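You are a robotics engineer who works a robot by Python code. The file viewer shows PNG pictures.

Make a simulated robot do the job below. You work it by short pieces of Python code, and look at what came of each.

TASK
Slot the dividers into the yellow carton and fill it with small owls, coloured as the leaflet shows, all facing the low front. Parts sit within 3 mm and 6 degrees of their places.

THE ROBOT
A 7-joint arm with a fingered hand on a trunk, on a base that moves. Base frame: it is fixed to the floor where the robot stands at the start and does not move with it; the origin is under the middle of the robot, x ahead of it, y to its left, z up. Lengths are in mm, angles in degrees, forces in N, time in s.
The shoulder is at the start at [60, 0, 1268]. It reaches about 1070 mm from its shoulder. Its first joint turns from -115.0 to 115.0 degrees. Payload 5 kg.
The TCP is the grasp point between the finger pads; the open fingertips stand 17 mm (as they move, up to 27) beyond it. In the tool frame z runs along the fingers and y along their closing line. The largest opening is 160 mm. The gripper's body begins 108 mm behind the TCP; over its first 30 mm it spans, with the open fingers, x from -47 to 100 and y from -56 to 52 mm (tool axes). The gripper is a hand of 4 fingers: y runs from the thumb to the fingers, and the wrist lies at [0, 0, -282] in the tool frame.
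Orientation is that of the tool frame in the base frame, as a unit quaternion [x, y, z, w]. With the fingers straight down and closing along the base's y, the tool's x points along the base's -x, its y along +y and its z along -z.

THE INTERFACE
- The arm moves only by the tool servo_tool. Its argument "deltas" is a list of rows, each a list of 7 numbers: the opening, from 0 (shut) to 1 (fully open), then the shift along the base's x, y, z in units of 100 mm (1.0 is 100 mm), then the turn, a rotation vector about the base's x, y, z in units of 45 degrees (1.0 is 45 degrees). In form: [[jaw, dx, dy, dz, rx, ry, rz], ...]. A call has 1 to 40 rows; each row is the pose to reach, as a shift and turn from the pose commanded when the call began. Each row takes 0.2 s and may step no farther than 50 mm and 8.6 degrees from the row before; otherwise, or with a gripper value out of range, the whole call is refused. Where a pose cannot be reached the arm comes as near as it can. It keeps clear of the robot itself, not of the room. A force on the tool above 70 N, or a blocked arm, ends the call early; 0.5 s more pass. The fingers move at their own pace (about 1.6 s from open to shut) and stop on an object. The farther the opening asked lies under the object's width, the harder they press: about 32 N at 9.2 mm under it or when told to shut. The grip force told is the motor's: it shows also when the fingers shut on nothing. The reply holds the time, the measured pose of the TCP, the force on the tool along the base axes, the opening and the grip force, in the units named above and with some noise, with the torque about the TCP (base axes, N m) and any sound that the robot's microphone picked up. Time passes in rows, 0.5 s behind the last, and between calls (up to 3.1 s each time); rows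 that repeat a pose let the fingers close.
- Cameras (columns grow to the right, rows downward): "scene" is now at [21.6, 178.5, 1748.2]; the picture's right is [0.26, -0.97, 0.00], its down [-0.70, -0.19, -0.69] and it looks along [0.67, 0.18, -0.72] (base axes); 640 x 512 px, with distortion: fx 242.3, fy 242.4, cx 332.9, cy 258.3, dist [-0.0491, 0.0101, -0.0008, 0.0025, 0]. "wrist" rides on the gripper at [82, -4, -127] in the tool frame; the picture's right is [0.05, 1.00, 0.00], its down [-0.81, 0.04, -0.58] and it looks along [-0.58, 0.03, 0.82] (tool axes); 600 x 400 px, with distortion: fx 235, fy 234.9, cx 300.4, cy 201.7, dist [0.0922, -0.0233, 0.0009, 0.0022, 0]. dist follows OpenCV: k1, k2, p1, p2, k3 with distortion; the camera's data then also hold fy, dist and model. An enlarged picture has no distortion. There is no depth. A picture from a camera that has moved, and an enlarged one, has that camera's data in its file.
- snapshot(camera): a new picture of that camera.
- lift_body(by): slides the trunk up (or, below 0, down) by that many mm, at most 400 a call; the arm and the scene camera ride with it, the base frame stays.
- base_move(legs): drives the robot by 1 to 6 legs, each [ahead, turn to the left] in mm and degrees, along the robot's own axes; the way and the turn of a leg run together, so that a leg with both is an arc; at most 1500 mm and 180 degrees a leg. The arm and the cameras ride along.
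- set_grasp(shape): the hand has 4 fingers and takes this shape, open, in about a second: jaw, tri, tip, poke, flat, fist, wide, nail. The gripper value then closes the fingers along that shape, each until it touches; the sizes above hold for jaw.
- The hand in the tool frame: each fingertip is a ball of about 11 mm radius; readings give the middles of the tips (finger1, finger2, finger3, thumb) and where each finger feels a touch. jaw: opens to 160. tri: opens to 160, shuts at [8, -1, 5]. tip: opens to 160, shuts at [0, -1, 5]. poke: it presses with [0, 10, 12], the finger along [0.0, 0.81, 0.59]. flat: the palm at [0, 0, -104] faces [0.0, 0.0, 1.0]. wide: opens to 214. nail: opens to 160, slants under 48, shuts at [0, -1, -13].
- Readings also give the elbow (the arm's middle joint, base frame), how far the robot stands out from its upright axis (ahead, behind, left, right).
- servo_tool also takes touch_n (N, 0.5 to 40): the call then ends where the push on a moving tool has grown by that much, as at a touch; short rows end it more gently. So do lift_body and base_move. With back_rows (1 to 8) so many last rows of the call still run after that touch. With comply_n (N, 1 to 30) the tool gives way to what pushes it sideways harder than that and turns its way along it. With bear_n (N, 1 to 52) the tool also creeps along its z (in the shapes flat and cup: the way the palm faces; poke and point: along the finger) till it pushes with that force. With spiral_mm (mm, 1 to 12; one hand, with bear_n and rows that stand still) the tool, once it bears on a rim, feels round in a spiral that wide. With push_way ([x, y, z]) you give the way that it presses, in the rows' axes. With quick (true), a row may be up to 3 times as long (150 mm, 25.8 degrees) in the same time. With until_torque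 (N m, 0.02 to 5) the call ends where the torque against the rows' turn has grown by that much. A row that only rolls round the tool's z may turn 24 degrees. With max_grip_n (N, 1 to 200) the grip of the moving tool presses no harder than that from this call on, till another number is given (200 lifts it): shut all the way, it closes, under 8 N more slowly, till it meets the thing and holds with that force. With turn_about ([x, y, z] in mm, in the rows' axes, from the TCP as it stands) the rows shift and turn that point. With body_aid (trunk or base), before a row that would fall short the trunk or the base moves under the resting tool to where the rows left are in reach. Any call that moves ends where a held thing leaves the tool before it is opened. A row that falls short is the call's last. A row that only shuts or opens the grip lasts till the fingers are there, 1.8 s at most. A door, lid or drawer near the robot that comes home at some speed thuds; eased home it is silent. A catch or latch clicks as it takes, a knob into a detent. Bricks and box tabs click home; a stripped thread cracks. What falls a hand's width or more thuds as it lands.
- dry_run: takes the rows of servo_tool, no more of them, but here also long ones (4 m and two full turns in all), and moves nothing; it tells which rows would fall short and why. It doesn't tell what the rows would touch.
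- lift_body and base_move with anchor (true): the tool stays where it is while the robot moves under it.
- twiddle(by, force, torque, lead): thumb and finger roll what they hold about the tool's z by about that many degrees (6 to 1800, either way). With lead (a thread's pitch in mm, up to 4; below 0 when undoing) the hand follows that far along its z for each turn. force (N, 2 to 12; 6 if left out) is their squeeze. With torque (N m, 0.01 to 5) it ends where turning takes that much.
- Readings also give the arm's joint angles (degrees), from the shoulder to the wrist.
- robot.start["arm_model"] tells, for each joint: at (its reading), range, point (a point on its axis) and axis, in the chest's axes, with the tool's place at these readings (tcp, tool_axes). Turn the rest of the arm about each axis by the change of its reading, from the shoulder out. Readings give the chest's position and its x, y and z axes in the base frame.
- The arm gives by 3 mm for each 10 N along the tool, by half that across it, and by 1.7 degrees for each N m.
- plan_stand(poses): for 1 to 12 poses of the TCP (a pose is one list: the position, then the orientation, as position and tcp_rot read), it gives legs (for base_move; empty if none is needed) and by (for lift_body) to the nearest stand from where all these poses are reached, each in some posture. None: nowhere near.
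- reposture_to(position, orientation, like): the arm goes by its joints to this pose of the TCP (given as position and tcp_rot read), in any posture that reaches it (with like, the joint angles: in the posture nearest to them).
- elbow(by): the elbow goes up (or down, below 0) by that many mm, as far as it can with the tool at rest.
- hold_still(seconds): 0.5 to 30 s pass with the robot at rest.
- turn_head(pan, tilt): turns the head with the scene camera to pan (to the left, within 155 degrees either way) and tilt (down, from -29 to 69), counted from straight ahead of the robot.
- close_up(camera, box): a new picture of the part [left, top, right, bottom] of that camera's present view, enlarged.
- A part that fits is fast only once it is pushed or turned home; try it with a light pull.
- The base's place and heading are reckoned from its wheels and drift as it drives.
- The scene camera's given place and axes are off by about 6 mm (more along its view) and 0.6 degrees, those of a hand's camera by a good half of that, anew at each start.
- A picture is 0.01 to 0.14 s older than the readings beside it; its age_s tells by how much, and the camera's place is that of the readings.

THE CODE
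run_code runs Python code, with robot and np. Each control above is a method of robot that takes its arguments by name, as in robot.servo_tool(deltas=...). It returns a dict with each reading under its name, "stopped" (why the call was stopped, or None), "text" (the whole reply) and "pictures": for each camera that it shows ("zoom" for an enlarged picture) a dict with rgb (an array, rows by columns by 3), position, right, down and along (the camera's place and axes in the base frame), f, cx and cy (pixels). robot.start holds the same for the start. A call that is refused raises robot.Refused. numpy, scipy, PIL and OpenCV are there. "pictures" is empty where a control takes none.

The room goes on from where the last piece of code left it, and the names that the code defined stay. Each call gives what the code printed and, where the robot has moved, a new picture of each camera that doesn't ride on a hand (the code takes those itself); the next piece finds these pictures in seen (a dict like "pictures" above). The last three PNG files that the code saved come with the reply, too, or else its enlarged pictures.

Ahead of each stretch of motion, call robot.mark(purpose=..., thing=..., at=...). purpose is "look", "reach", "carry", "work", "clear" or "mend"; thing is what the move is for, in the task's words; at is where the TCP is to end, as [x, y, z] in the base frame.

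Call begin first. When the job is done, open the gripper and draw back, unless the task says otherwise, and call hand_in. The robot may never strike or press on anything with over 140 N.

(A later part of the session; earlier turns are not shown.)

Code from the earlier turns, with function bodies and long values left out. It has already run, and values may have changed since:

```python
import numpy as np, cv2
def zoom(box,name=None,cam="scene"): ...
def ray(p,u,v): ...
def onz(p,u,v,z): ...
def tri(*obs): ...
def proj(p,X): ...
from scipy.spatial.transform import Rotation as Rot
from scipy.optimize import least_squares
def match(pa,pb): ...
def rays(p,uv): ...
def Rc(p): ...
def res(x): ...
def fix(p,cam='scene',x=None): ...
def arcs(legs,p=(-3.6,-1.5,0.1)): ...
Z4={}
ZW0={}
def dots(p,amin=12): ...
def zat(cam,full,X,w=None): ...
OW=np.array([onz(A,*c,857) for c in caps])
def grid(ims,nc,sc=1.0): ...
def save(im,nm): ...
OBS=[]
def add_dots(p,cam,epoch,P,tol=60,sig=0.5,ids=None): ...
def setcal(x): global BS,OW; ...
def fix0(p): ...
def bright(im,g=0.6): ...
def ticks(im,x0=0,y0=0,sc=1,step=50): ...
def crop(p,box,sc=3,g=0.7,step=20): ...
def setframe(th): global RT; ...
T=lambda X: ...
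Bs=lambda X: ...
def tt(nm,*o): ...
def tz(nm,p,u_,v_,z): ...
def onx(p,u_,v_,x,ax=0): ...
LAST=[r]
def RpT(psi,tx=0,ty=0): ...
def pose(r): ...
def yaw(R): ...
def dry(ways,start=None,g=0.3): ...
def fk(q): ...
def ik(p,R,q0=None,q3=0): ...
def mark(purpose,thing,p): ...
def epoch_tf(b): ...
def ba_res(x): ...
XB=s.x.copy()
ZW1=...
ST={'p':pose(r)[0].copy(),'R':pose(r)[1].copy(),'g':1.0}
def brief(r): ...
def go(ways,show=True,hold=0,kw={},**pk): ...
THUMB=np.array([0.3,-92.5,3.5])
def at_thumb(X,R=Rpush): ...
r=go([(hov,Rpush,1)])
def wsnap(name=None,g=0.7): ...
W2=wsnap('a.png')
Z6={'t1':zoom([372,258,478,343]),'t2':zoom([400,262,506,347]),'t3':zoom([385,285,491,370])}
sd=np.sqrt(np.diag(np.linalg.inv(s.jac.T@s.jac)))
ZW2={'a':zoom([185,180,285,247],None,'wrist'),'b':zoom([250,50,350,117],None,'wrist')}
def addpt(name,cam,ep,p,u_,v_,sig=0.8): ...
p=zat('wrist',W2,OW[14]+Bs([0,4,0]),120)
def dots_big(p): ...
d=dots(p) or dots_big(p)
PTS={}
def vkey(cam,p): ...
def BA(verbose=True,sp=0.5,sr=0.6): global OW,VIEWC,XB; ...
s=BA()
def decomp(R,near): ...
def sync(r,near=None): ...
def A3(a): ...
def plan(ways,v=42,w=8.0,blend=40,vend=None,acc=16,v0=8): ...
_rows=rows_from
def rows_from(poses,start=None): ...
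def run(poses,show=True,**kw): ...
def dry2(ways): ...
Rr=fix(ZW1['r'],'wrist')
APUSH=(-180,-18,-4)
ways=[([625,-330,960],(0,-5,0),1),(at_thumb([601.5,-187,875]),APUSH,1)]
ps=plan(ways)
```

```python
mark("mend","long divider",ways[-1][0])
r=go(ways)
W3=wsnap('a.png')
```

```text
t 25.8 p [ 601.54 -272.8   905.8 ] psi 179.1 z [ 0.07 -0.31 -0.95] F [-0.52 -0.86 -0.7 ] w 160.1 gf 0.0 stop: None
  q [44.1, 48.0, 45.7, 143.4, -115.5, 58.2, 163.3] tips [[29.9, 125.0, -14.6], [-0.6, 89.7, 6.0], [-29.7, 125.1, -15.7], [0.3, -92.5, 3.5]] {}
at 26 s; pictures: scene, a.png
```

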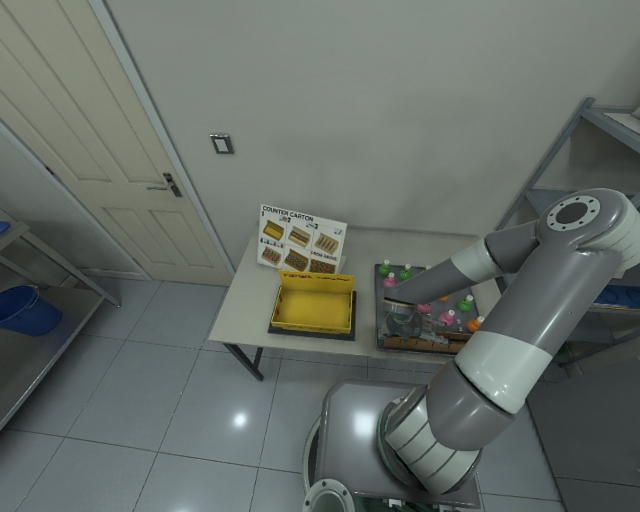

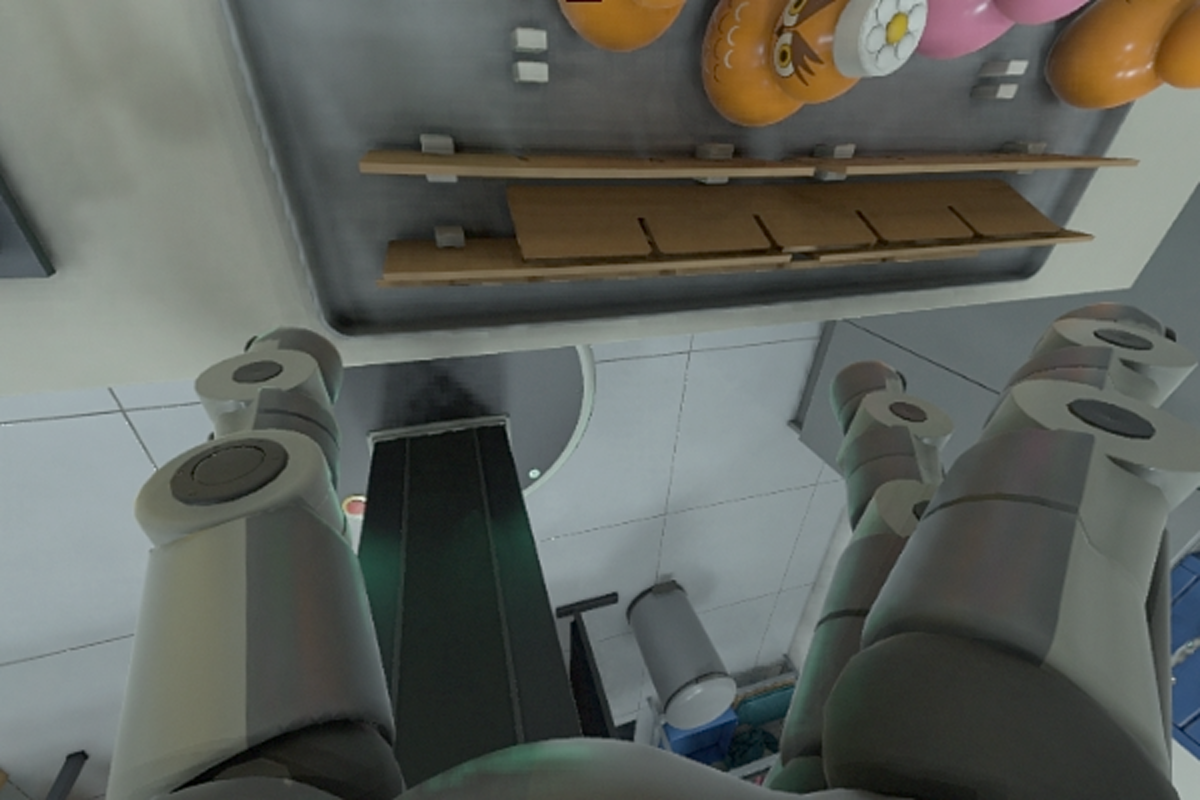

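```python
def overlay(p,cam,pts,sc=2,g=0.65,segs=()):
    q=fix(p,cam);im=cv2.resize(bright(p['rgb'],g),None,fx=sc,fy=sc,interpolation=cv2.INTER_CUBIC)
    S_=lambda uv:(int(round(((uv[0]+.5)*sc-.5)*16)),int(round(((uv[1]+.5)*sc-.5)*16)))
    for X in pts:
        uv=proj(q,Bs(X))[0]
        if abs(uv).max()<5000: cv2.circle(im,S_(uv),3*16,(255,0,0),1,cv2.LINE_AA,4)
    for a,b in segs:
        uv=proj(q,Bs(np.linspace(a,b,12)))
        if abs(uv).max()<20000:
            for k in range(11): cv2.line(im,S_(uv[k]),S_(uv[k+1]),(0,255,255),1,cv2.LINE_AA,4)
    return ticks(im,0,0,sc,50)
ZW3={'a':zoom([160,60,280,140+10],None,'wrist'),'b':zoom([380,0,480,67],None,'wrist'),'c':zoom([360,70,460,137],None,'wrist')}
save(overlay(ZW3['a'],'wrist',[T(v) for v in PTS.values()]),'a.png')
print(add_dots(ZW3['b'],'wrist',2,OW,40),dots(ZW3['b']),proj(fix(ZW3['b'],'wrist'),OW[14]))
ZT=zoom([90,150,190,217],None,'wrist')
p,R=pose(r);th=p+R@THUMB;print('thumb',th)
sph=[th+11*np.array([np.cos(a)*np.cos(b),np.sin(a)*np.cos(b),np.sin(b)]) for a in np.radians(range(0,360,20)) for b in np.radians(range(-75,76,25))]
save(overlay(ZT,'wrist',sph+[th]),'b.png')
dry2([(at_thumb([602,-190,813]),APUSH,1),(at_thumb([602,-310,813]),APUSH,1),([600,-450,900],(-200,-10,0),1),([600,-612,880],-270,.3),([600,-612,822],-270,.3),([590,-612,920],-270,0),([620,-300,920],-270,0),([696,-60,920],-270,0),([696,-60,850],-270,0)])
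```

```text
0 [] [[417.29  85.39]]
thumb [ 603.46 -185.88  874.02]
14 every row is in reach
at 26 s; pictures: scene, a.png, b.png
```

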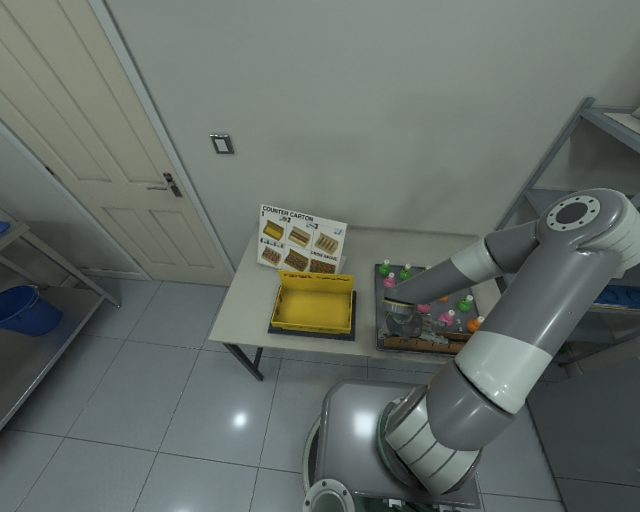

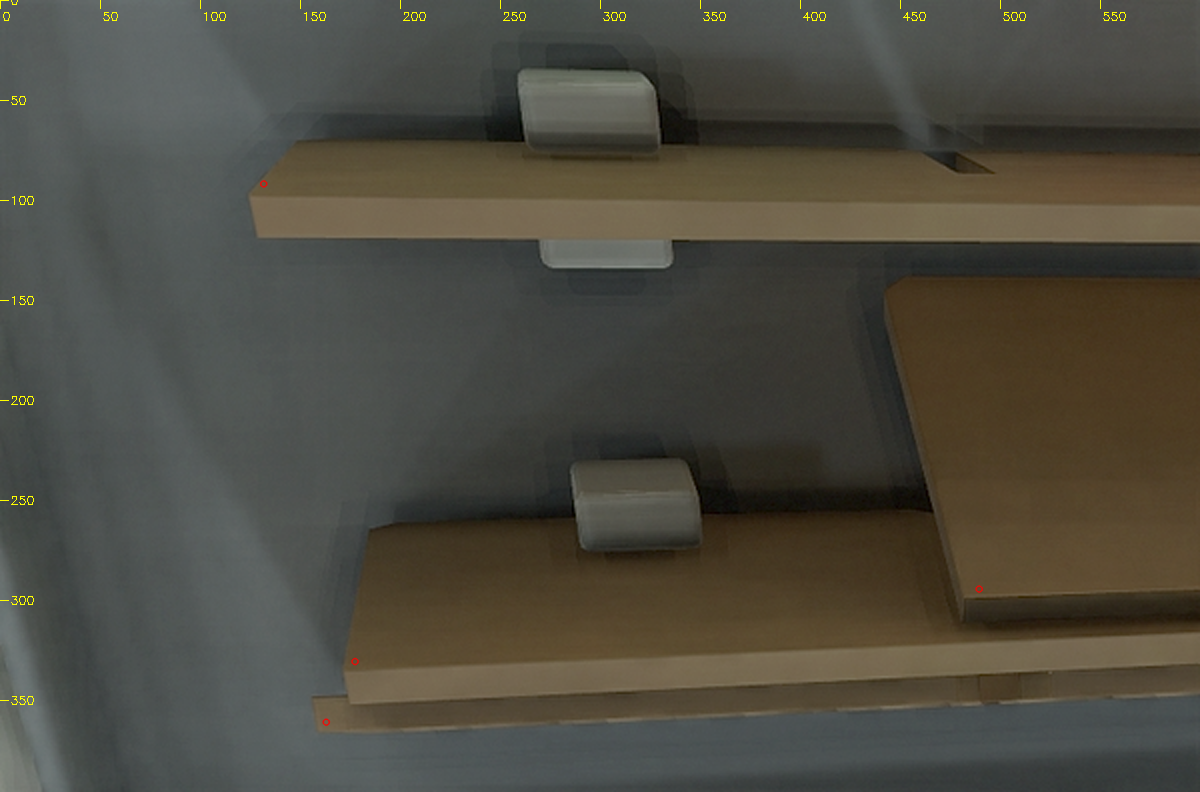

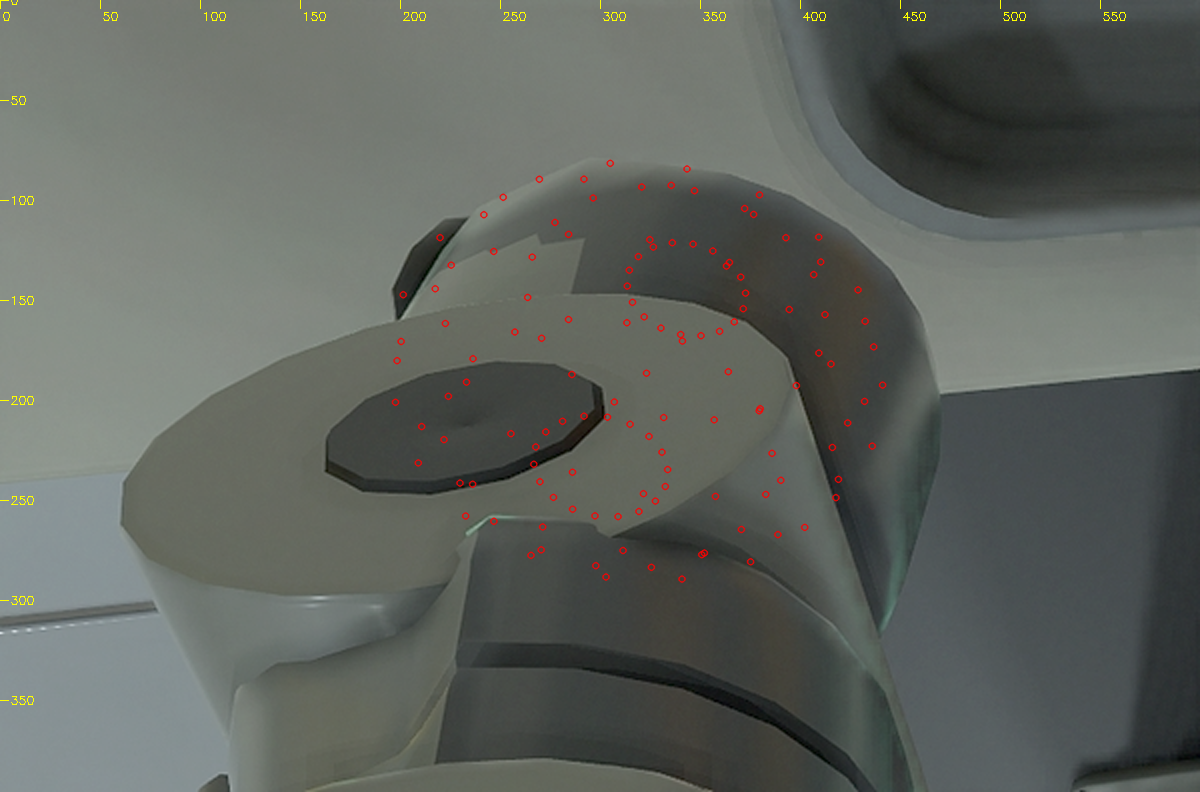

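```python
for nm,uv in dict(SBL_Lb=(124,97),SFL_Lb=(172,335),L1_Lo=(157,366),L2_Lo=(482,298.5)).items(): addpt(nm,'wrist',2,ZW3['a'],*uv)
def dot_near(p,cam,X,rad=None):
    """yellow dot closest to the projection of X"""
    uv=proj(fix(p,cam),X)[0];hsv=cv2.cvtColor(p['rgb'],cv2.COLOR_RGB2HSV).astype(int)
    m=((hsv[...,0]>=19)&(hsv[...,0]<=32)&(hsv[...,1]>130)&(hsv[...,2]>35)).astype(np.uint8)
    m=cv2.morphologyEx(m,cv2.MORPH_OPEN,np.ones((3,3),np.uint8))
    nl,lab,st,ce=cv2.connectedComponentsWithStats(m)
    sc=p['f']/np.linalg.norm(np.array(X)-p['position']);best=None
    for i in range(1,nl):
        if st[i,4]<6*sc*sc: continue
        d=np.linalg.norm(ce[i]-uv)
        if d<(rad or 5)*sc and (best is None or d<best[0]): best=(d,ce[i],st[i,4])
    return best
b=dot_near(ZW3['b'],'wrist',OW[14]);print(b);addpt(14,'wrist',2,ZW3['b'],*b[1],1.2)
s=BA()
for k,v in PTS.items(): print(k,T(v))
print(T(OW)[12:])
Rr=fix(ZW1['r'],'wrist')
tz('rim R inner',Rr,80,210,T(PTS['L1_Lo'])[2]-37);tz('L1 top R',Rr,470,201,T(PTS['L1_Lo'])[2])
save(overlay(ZT,'wrist',sph+[th]),'b.png')
```

```text
(np.float64(16.605333902411758), array([401.8 ,  91.38]), np.int32(4023))
scene [-1.63 -1.98 -9.54  6.35  2.7  -0.66] [0.63 1.02 1.09 0.74 1.66 1.86]
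wrist [ 2.   -0.38 -8.65  3.38 -1.99  0.83] [0.67 1.16 1.29 0.66 1.54 2.19]
capz 876.4552116305042 2.889613626671833 res 0.1852026632688661 [('scene', 4, [3.2, 3.2])]
view dev rms [0.11 0.15 0.22 0.19 0.12 0.15] 10
L1_Lo [ 613.69 -209.8   833.47]
L2_Lo [ 622.71 -266.86  831.65]
SBL_Lb [ 655.73 -213.01  835.48]
SBL_Rb [ 656.67 -395.4   835.62]
SBR_Lb [ 656.64 -412.46  834.93]
SFL_Lb [ 619.43 -213.27  835.62]
SFL_Rf [ 616.65 -395.62  834.93]
SFR_Lf [ 615.76 -412.57  834.1 ]
[[ 757.52 -242.23  876.46]
 [ 719.95 -310.44  876.46]
 [ 697.23 -376.87  876.46]]
rim R inner [ 624.5  -627.88  796.47]
L1 top R [ 612.42 -516.7   833.47]
at 26 s; pictures: b.png
```

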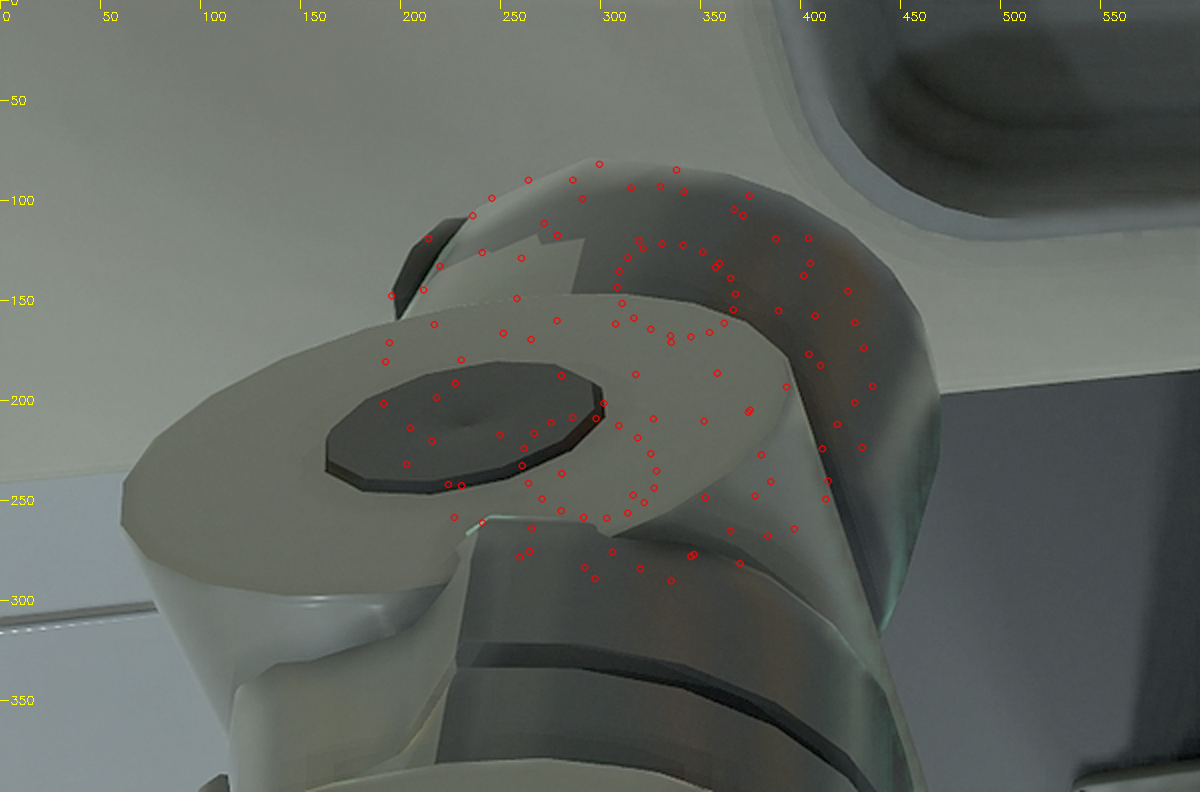

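```python
sync(LAST[0])
mark("reach","long divider",at_thumb([601.5,-194,813]))
r=go([(at_thumb([601.5,-190,830]),APUSH,1),(at_thumb([601.5,-194,813]),APUSH,1)],v=20,blend=10)
mark("work","long divider",at_thumb([601,-305,811]))
r=go([(at_thumb([601.5,-262,813]),APUSH,1),(at_thumb([601,-305,811]),APUSH,1)],v=5,vend=3,kw=dict(touch_n=3))
W4=wsnap('a.png')
S7=robot.snapshot(camera="scene")['pictures']['scene']
p=zoom([385,300,495,388],'b.png');Z7=p
```

```text
t 27.0 p [ 597.65 -282.71  843.9 ] psi 179.2 z [ 0.07 -0.31 -0.95] F [ 0.05  0.09 -0.6 ] w 160.1 gf 0.0 stop: None
  q [44.5, 60.5, 41.4, 139.9, -129.6, 64.6, 166.3] tips [[29.9, 125.0, -14.6], [-0.6, 89.7, 6.0], [-29.7, 125.1, -15.7], [0.3, -92.5, 3.5]] {}
t 32.0 p [ 597.51 -394.24  843.5 ] psi 179.2 z [ 0.07 -0.31 -0.95] F [-0.32  0.43 -0.7 ] w 160.1 gf 0.0 stop: None
  q [59.8, 57.6, 37.8, 137.1, -132.0, 56.4, 154.1] tips [[29.9, 125.0, -14.6], [-0.6, 89.7, 6.0], [-29.7, 125.1, -15.7], [0.3, -92.5, 3.5]] {}
at 32 s; pictures: scene, a.png, b.png
```

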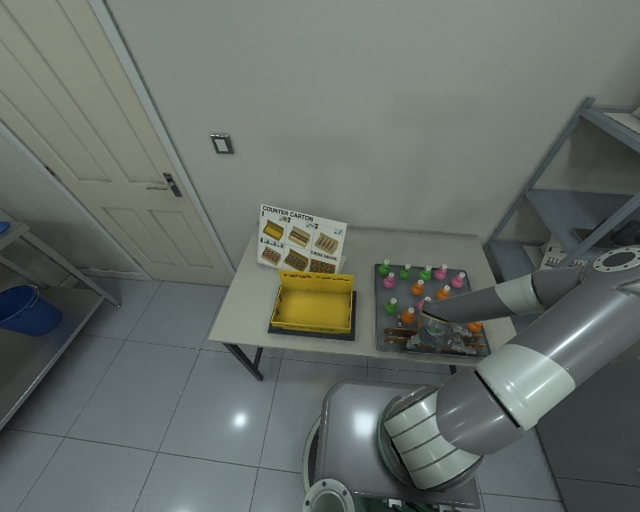

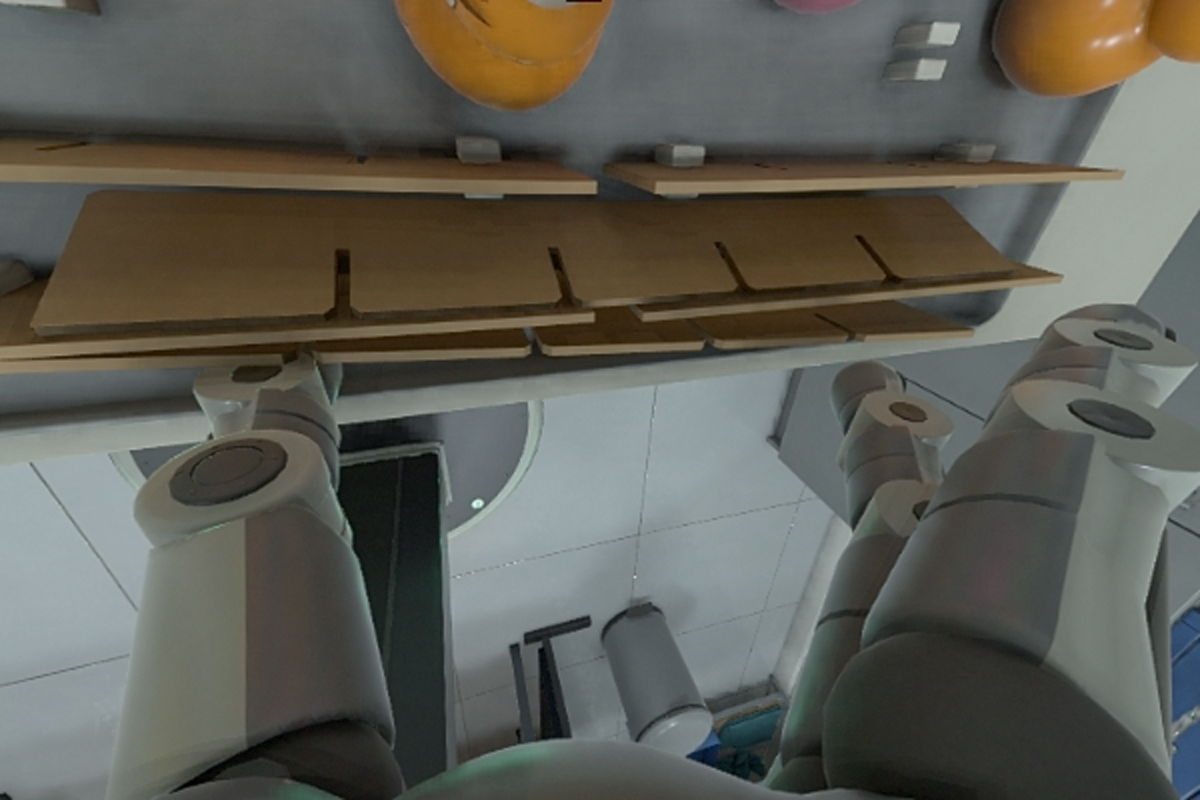

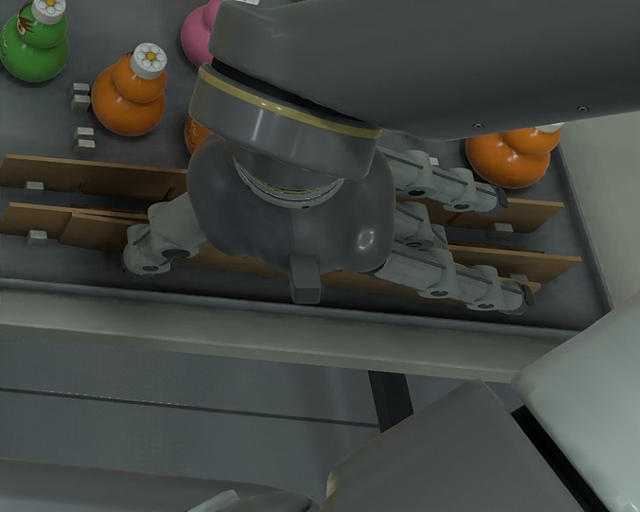

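```python
ZW4={'l':zoom([10,130,190,250],None,'wrist'),'r':zoom([400,110,540,203],None,'wrist'),'m':zoom([230,120,370,213],None,'wrist')}
Z7a=zoom([388,326,433,362]);Z7b=zoom([448,330,493,366])
save(np.vstack([crop(ZW4['l'],(0,0,600,300),2,0.55,50),crop(ZW4['r'],(0,50,600,350),2,0.55,50)]),'a.png')
save(np.vstack([crop(Z7a,(0,0,640,400),1.5,0.6,50),crop(Z7b,(0,0,640,400),1.5,0.6,50)]),'b.png')
save(crop(ZW4['m'],(0,0,600,400),2,0.55,50),'c.png')
p,R=pose(LAST[0]);print(p+R@THUMB, LAST[0]['text'])
```

```text
[ 599.26 -307.26  811.88] clock: 32.0
position: [715.3, -28.1, 843.5]
tcp_rot: [0.951, 0.264, 0.075, 0.14]
wrist_force: [-0.5, 0.2, -0.7]
torque: [0.01, -0.01, 0.01]
grip_width: 160.1
finger_force: 0.0
shape: tip
fingertips: [[29.9, 125.0, -14.6], [-0.6, 89.7, 6.0], [-29.7, 125.1, -15.7], [0.3, -92.5, 3.5]]
joint angles: [59.8, 57.6, 37.8, 137.1, -132.0, 56.4, 154.1]
elbow: [646.9, -170.6, 1446.6]
joints allow a turn about the tool's z of: [60.0, -360.0]
trunk travel left (down, up): [-877.0, 113.0]
robot x, y, heading: [284.0, -57.7, 31.2]
stands out: [479.0, 302.0, 345.0, 373.0]
chest position: [286.5, -57.0, 1266.5]
chest axes: [[0.8555, 0.5178, 0.0001], [-0.5178, 0.8555, 0.0001], [0.0, -0.0001, 1.0]]
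head pan, tilt: [5.0, 49.9]
at 32 s; pictures: a.png, b.png, c.png
```

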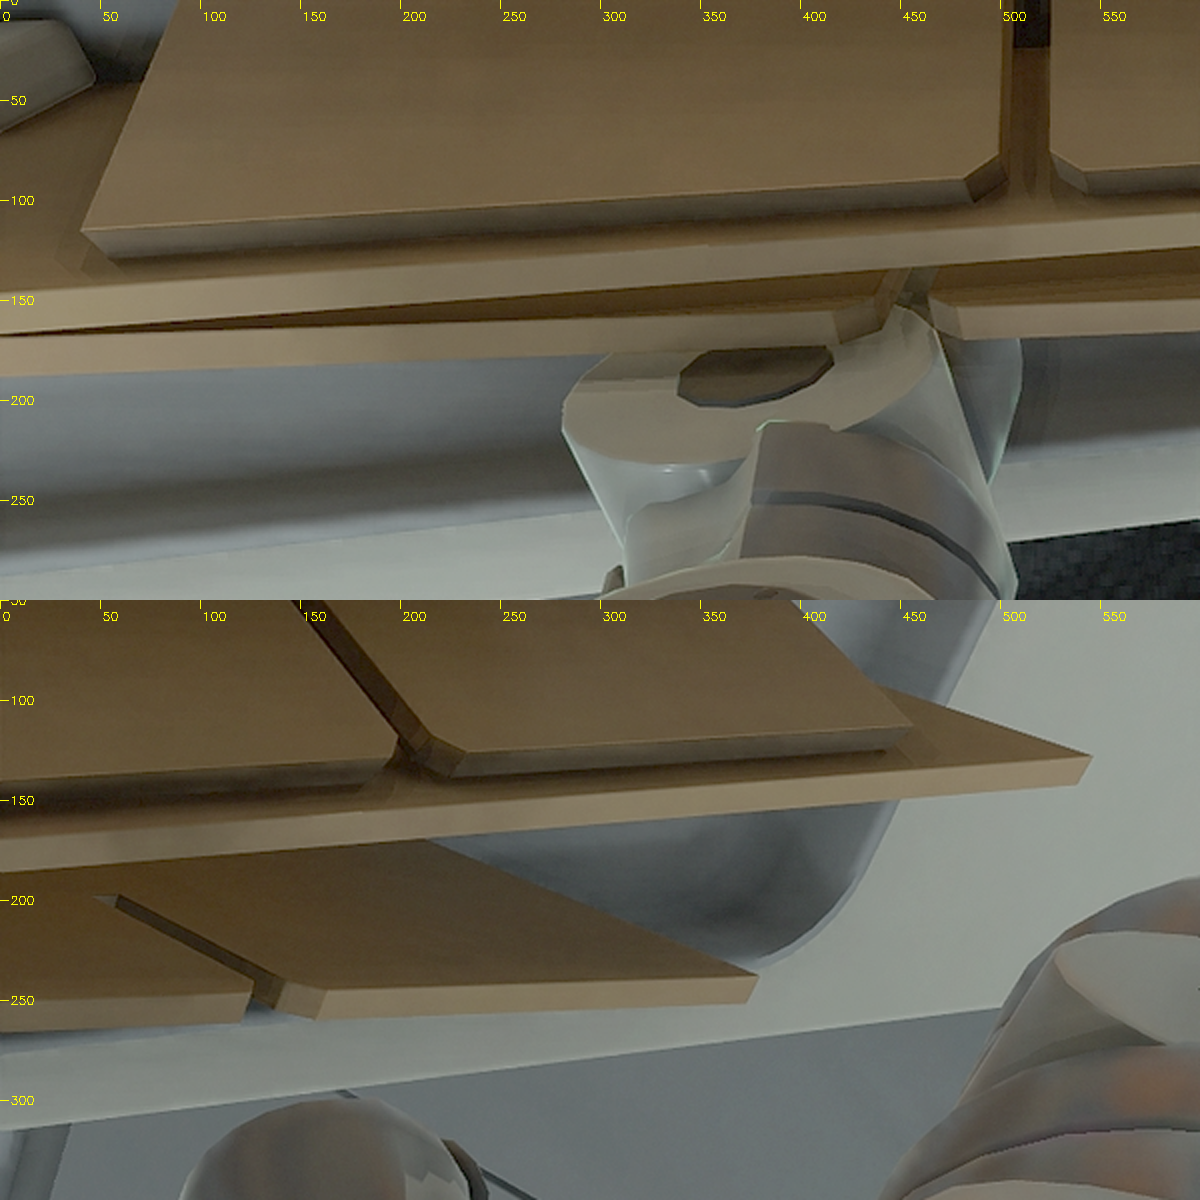

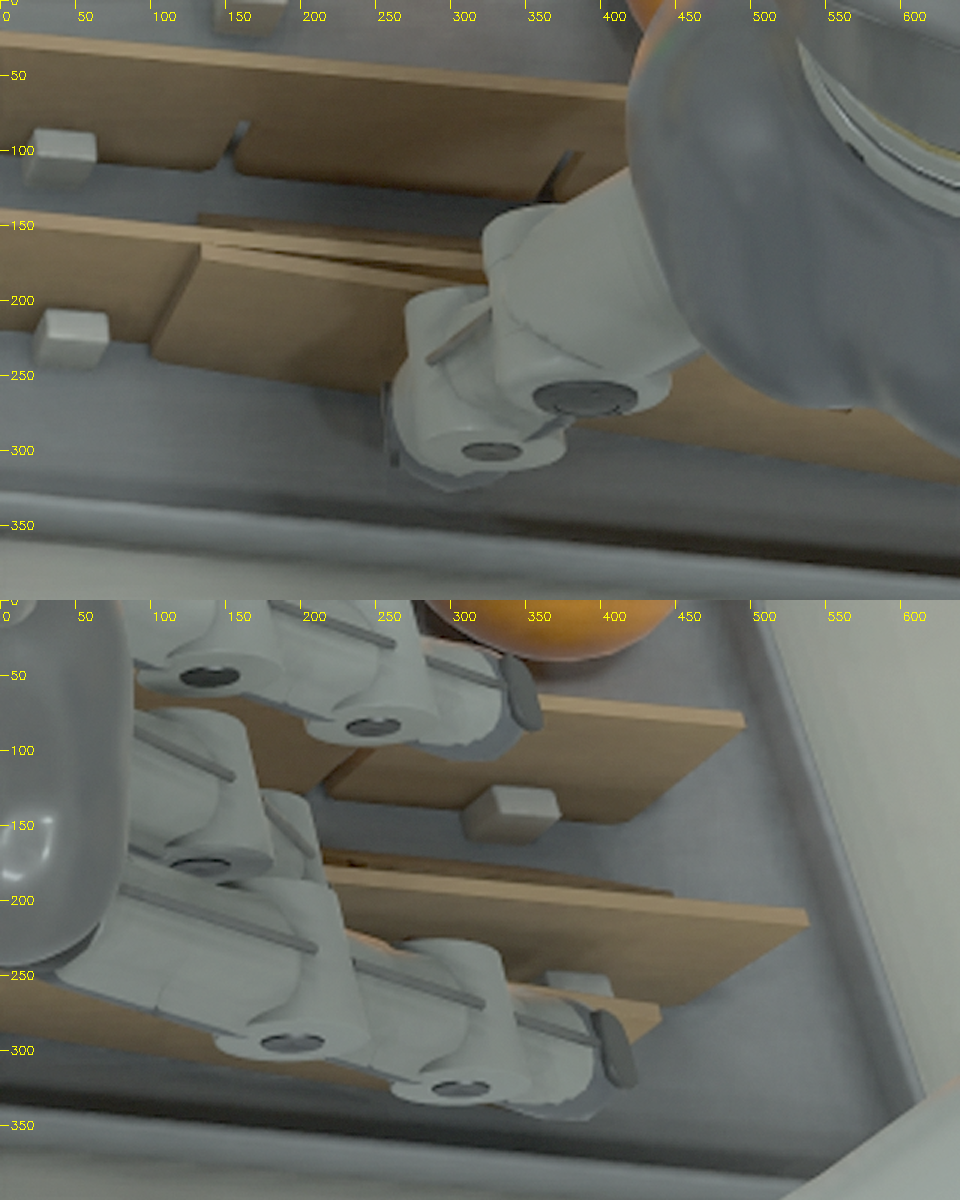

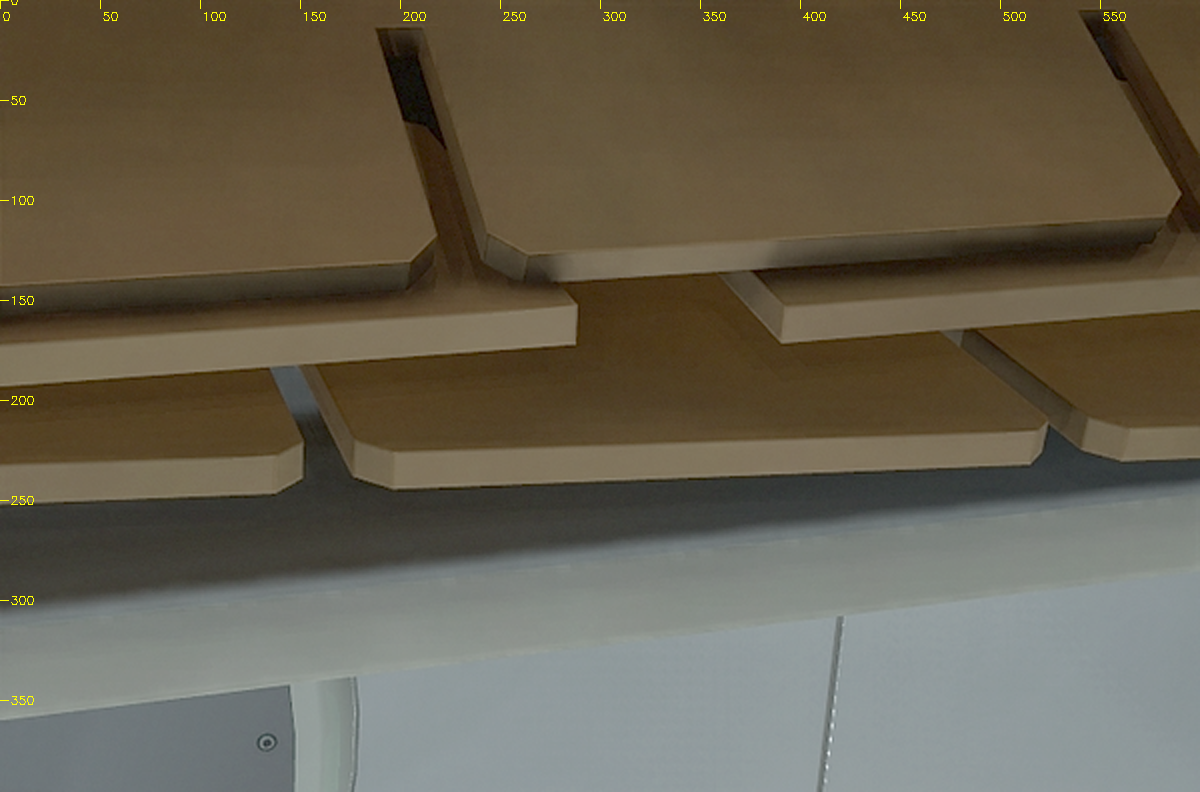

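```python
a=fix(ZW4['r'],'wrist');b=fix(Z7b);c=fix(Z7a);l=fix(ZW4['l'],'wrist');m=fix(ZW4['m'],'wrist')
tt('L1 top R back',(a,379,237),(b,438,270));tt('L1 top R front',(a,373,251.5),(b,440,281))
tt('SFR top R back',(a,546,127.5),(b,537,208))
zt=835.3
tz('L1 top R back',a,379,237,zt);tz('L1 top mid back',m,198,225,zt);tz('L1 top mid front',m,198,244.5,zt);tz('L1 top left back',l,0,168,zt)
tz('L1 top L front',c,134,174,zt);tz('L1 bot L',c,101,238,787.3+2);tz('L1 bot front',c,200,253,787.3);tz('L1 bot front',c,600,316,787.3);tz('L1 bot front',b,100,306,787.3)
tz('slot bottom back',a,59,197,zt-24)
tz('SFL R front',m,288.5,172,zt);tz('SFR L front',m,391,172,zt);tz('SFR R front',a,539,141.5,zt)
tz('L2 R',a,457,112,831.6)
```

```text
L1 top R back [ 599.29 -563.4   834.6 ] [0.5, 0.5]
L1 top R front [ 596.25 -563.02  834.87] [0.6, 0.6]
SFR top R back [ 619.81 -596.11  834.58] [0.6, 0.6]
L1 top R back [ 599.81 -562.99  835.3 ]
L1 top mid back [ 610.38 -382.89  835.3 ]
L1 top mid front [ 607.22 -382.87  835.3 ]
L1 top left back [ 617.51 -261.83  835.3 ]
L1 top L front [ 613.96 -255.77  835.3 ]
L1 bot L [ 613.29 -255.84  789.3 ]
L1 bot front [ 612.45 -284.43  787.3 ]
L1 bot front [ 605.26 -396.43  787.3 ]
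L1 bot front [ 597.95 -490.35  787.3 ]
slot bottom back [ 603.44 -503.65  811.3 ]
SFL R front [ 617.6  -396.51  835.3 ]
SFR L front [ 616.37 -412.92  835.3 ]
SFR R front [ 617.54 -595.89  835.3 ]
L2 R [ 623.34 -574.1   831.6 ]
at 32 s; pictures: none, as the robot has not moved
```

```python
sync(LAST[0]);print(ST)
AG=(-273.3,0,-22)
print(RpT(*AG))
for p,a in [([587,-512,825],AG),([696,-20,860],(-270,0,0)),([758,-20,860],(-270,0,0))]:
    for q3 in (-20,0,30):
        q,e=ik(p,RpT(*a),q0=np.array([30,47,0,119,0,16,160.]),q3=q3);print(p,q3,np.round(q),round(e,1))
w=[(ST['p']+[-5,0,3],APUSH,1),(ST['p']+[-5,0,60],APUSH,1),([590,-512,900],AG,0.05),([587,-512,825],AG,0.05),([580,-512,900],(-270,0,0),0),([600,-300,900],(-270,0,0),0),([696,-20,900],(-270,0,0),0),([758,-20,830],(-270,0,0),0)]
dry2(w)
```

```text
{'p': array([ 597.51, -394.24,  843.5 ]), 'R': array([[ 1.  , -0.01,  0.07],
       [ 0.01, -0.95, -0.31],
       [ 0.07,  0.31, -0.95]]), 'g': 1.0, 'a': array([-180.14,  -17.85,   -3.97])}
[[-0.05 -0.93  0.37]
 [-1.    0.06  0.  ]
 [-0.02 -0.37 -0.93]]
[587, -512, 825] -20 [ 37.  54. -20. 127. -54. -41. 213.] 0.0
[587, -512, 825] 0 [ 57.  51.  -0. 127. -53. -25. 193.] 0.0
[587, -512, 825] 30 [ 87.  58.  30. 127.  29. -12.  89.] 0.0
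[696, -20, 860] -20 [-41.  49. -20. 117.  38.  25. 159.] 0.0
[696, -20, 860] 0 [-23.  46.  -0. 117.  -5.  19. 198.] 0.0
[696, -20, 860] 30 [  4.  52.  30. 117. -67.  32. 243.] 0.0
[758, -20, 860] -20 [-37.  52. -20. 107.  28.  32. 163.] 0.0
[758, -20, 860] 0 [-20.  50.  -0. 107.  -7.  27. 193.] 0.0
[758, -20, 860] 30 [  4.  55.  30. 107. -60.  37. 230.] 0.0
13 would fall short: row 5, 6, 7, 9, 10, 11, 12, 13 (row 5: joint 1, 7 at its end (1 is at the shoulder); short by 15.0 mm and 12.0 degrees; another posture of the arm reaches the last pose; with body_aid the robot looks for a place from which the rows are in reach)
at 32 s; pictures: scene
```

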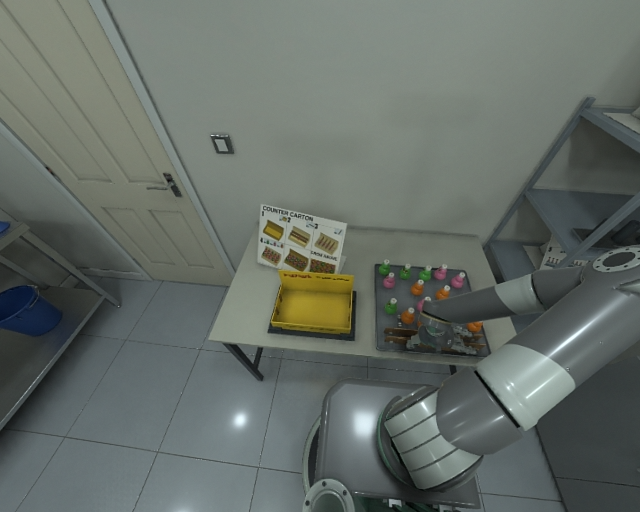

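```python
AG=(-93.3,0,-20)
w=[(ST['p']+[-6,0,4],APUSH,1,8),(ST['p']+[-8,0,62],APUSH,1),([575,-513,915],AG,1)]
dry2(w+[([587,-513,825],AG,0.05),([580,-512,900],(-90,0,0),0),([600,-300,900],(-90,0,0),0),([696,-20,900],(-90,0,0),0),([696,-20,830],(-90,0,0),0)])
mark("reach","long divider",w[-1][0])
r=go(w,blend=15)
r=robot.set_grasp(shape="jaw");LAST[0]=r;brief(r)
W5=wsnap('a.png')
p=zoom([385,300,495,388],'b.png');Z8=p
```

```text
13 every row is in reach

t 35.7 p [ 575.85 -513.9   916.  ] psi -92.9 z [ 0.34  0.   -0.94] F [ 0.21  0.34 -0.1 ] w 160.1 gf 0.0 stop: None
  q [82.1, 39.6, 26.5, 132.5, -143.0, -2.1, 84.5] tips [[29.9, 125.0, -14.6], [-0.6, 89.7, 6.0], [-29.7, 125.1, -15.7], [0.3, -92.5, 3.5]] {}
t 36.6 p [ 575.53 -514.06  916.  ] psi -93.0 z [ 0.34 -0.   -0.94] F [-0.31  0.07  0.2 ] w 160.0 gf 0.1 stop: None
  q [82.1, 39.6, 26.5, 132.5, -142.9, -2.1, 84.6] tips [[29.9, 91.7, 5.1], [-0.6, 89.7, 6.0], [-30.2, 92.5, 6.2], [0.3, -92.5, 3.5]] {}
at 37 s; pictures: scene, a.png, b.png
```

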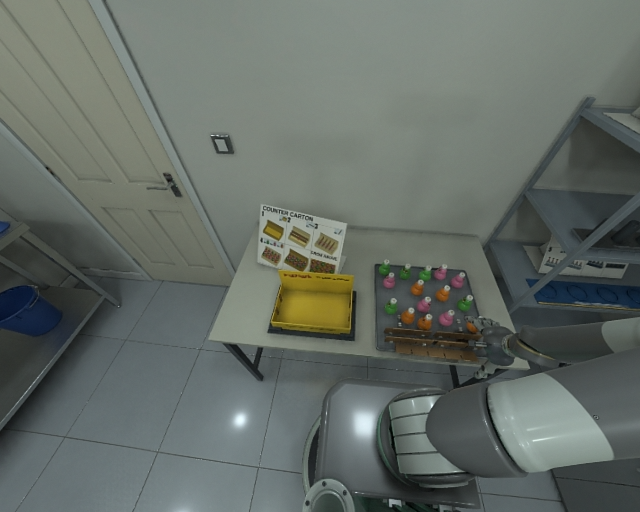

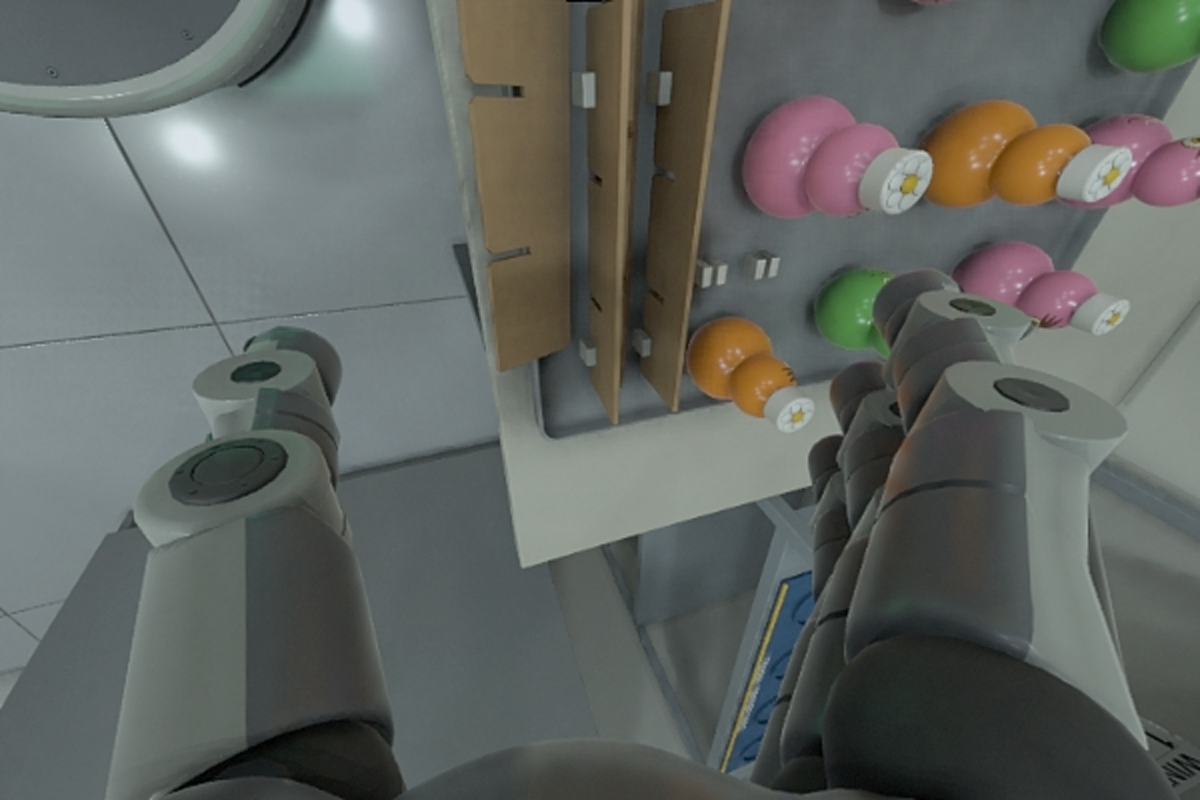

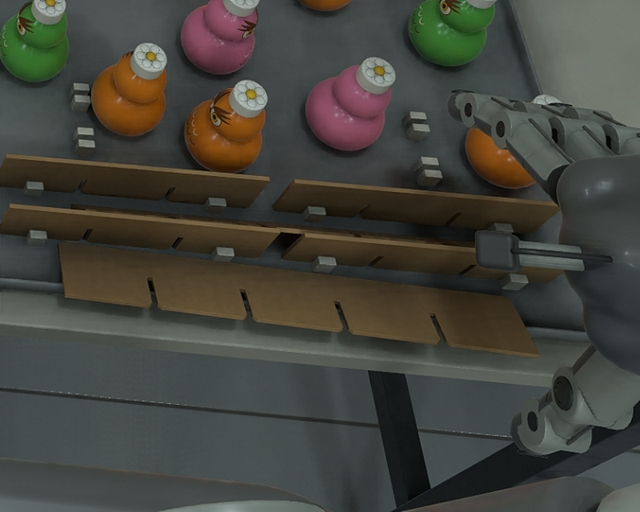

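```python
ZW5={'e':zoom([215,110,335,190],None,'wrist'),'m':zoom([205,10,325,90],None,'wrist'),'t':zoom([225,160,345,240],None,'wrist')}
Z8a=zoom([388,332,438,372]);Z8b=zoom([440,336,490,376])
save(np.vstack([crop(ZW5['e'],(0,0,600,400),1.6,0.6,50),crop(ZW5['m'],(0,0,600,400),1.6,0.6,50)]),'a.png')
save(np.vstack([crop(Z8a,(0,50,640,450),1.5,0.6,50),crop(Z8b,(0,50,640,450),1.5,0.6,50)]),'b.png')
save(crop(ZW5['t'],(0,0,600,400),1.6,0.6,50),'c.png')
```

```text
at 37 s; pictures: a.png, b.png, c.png
```

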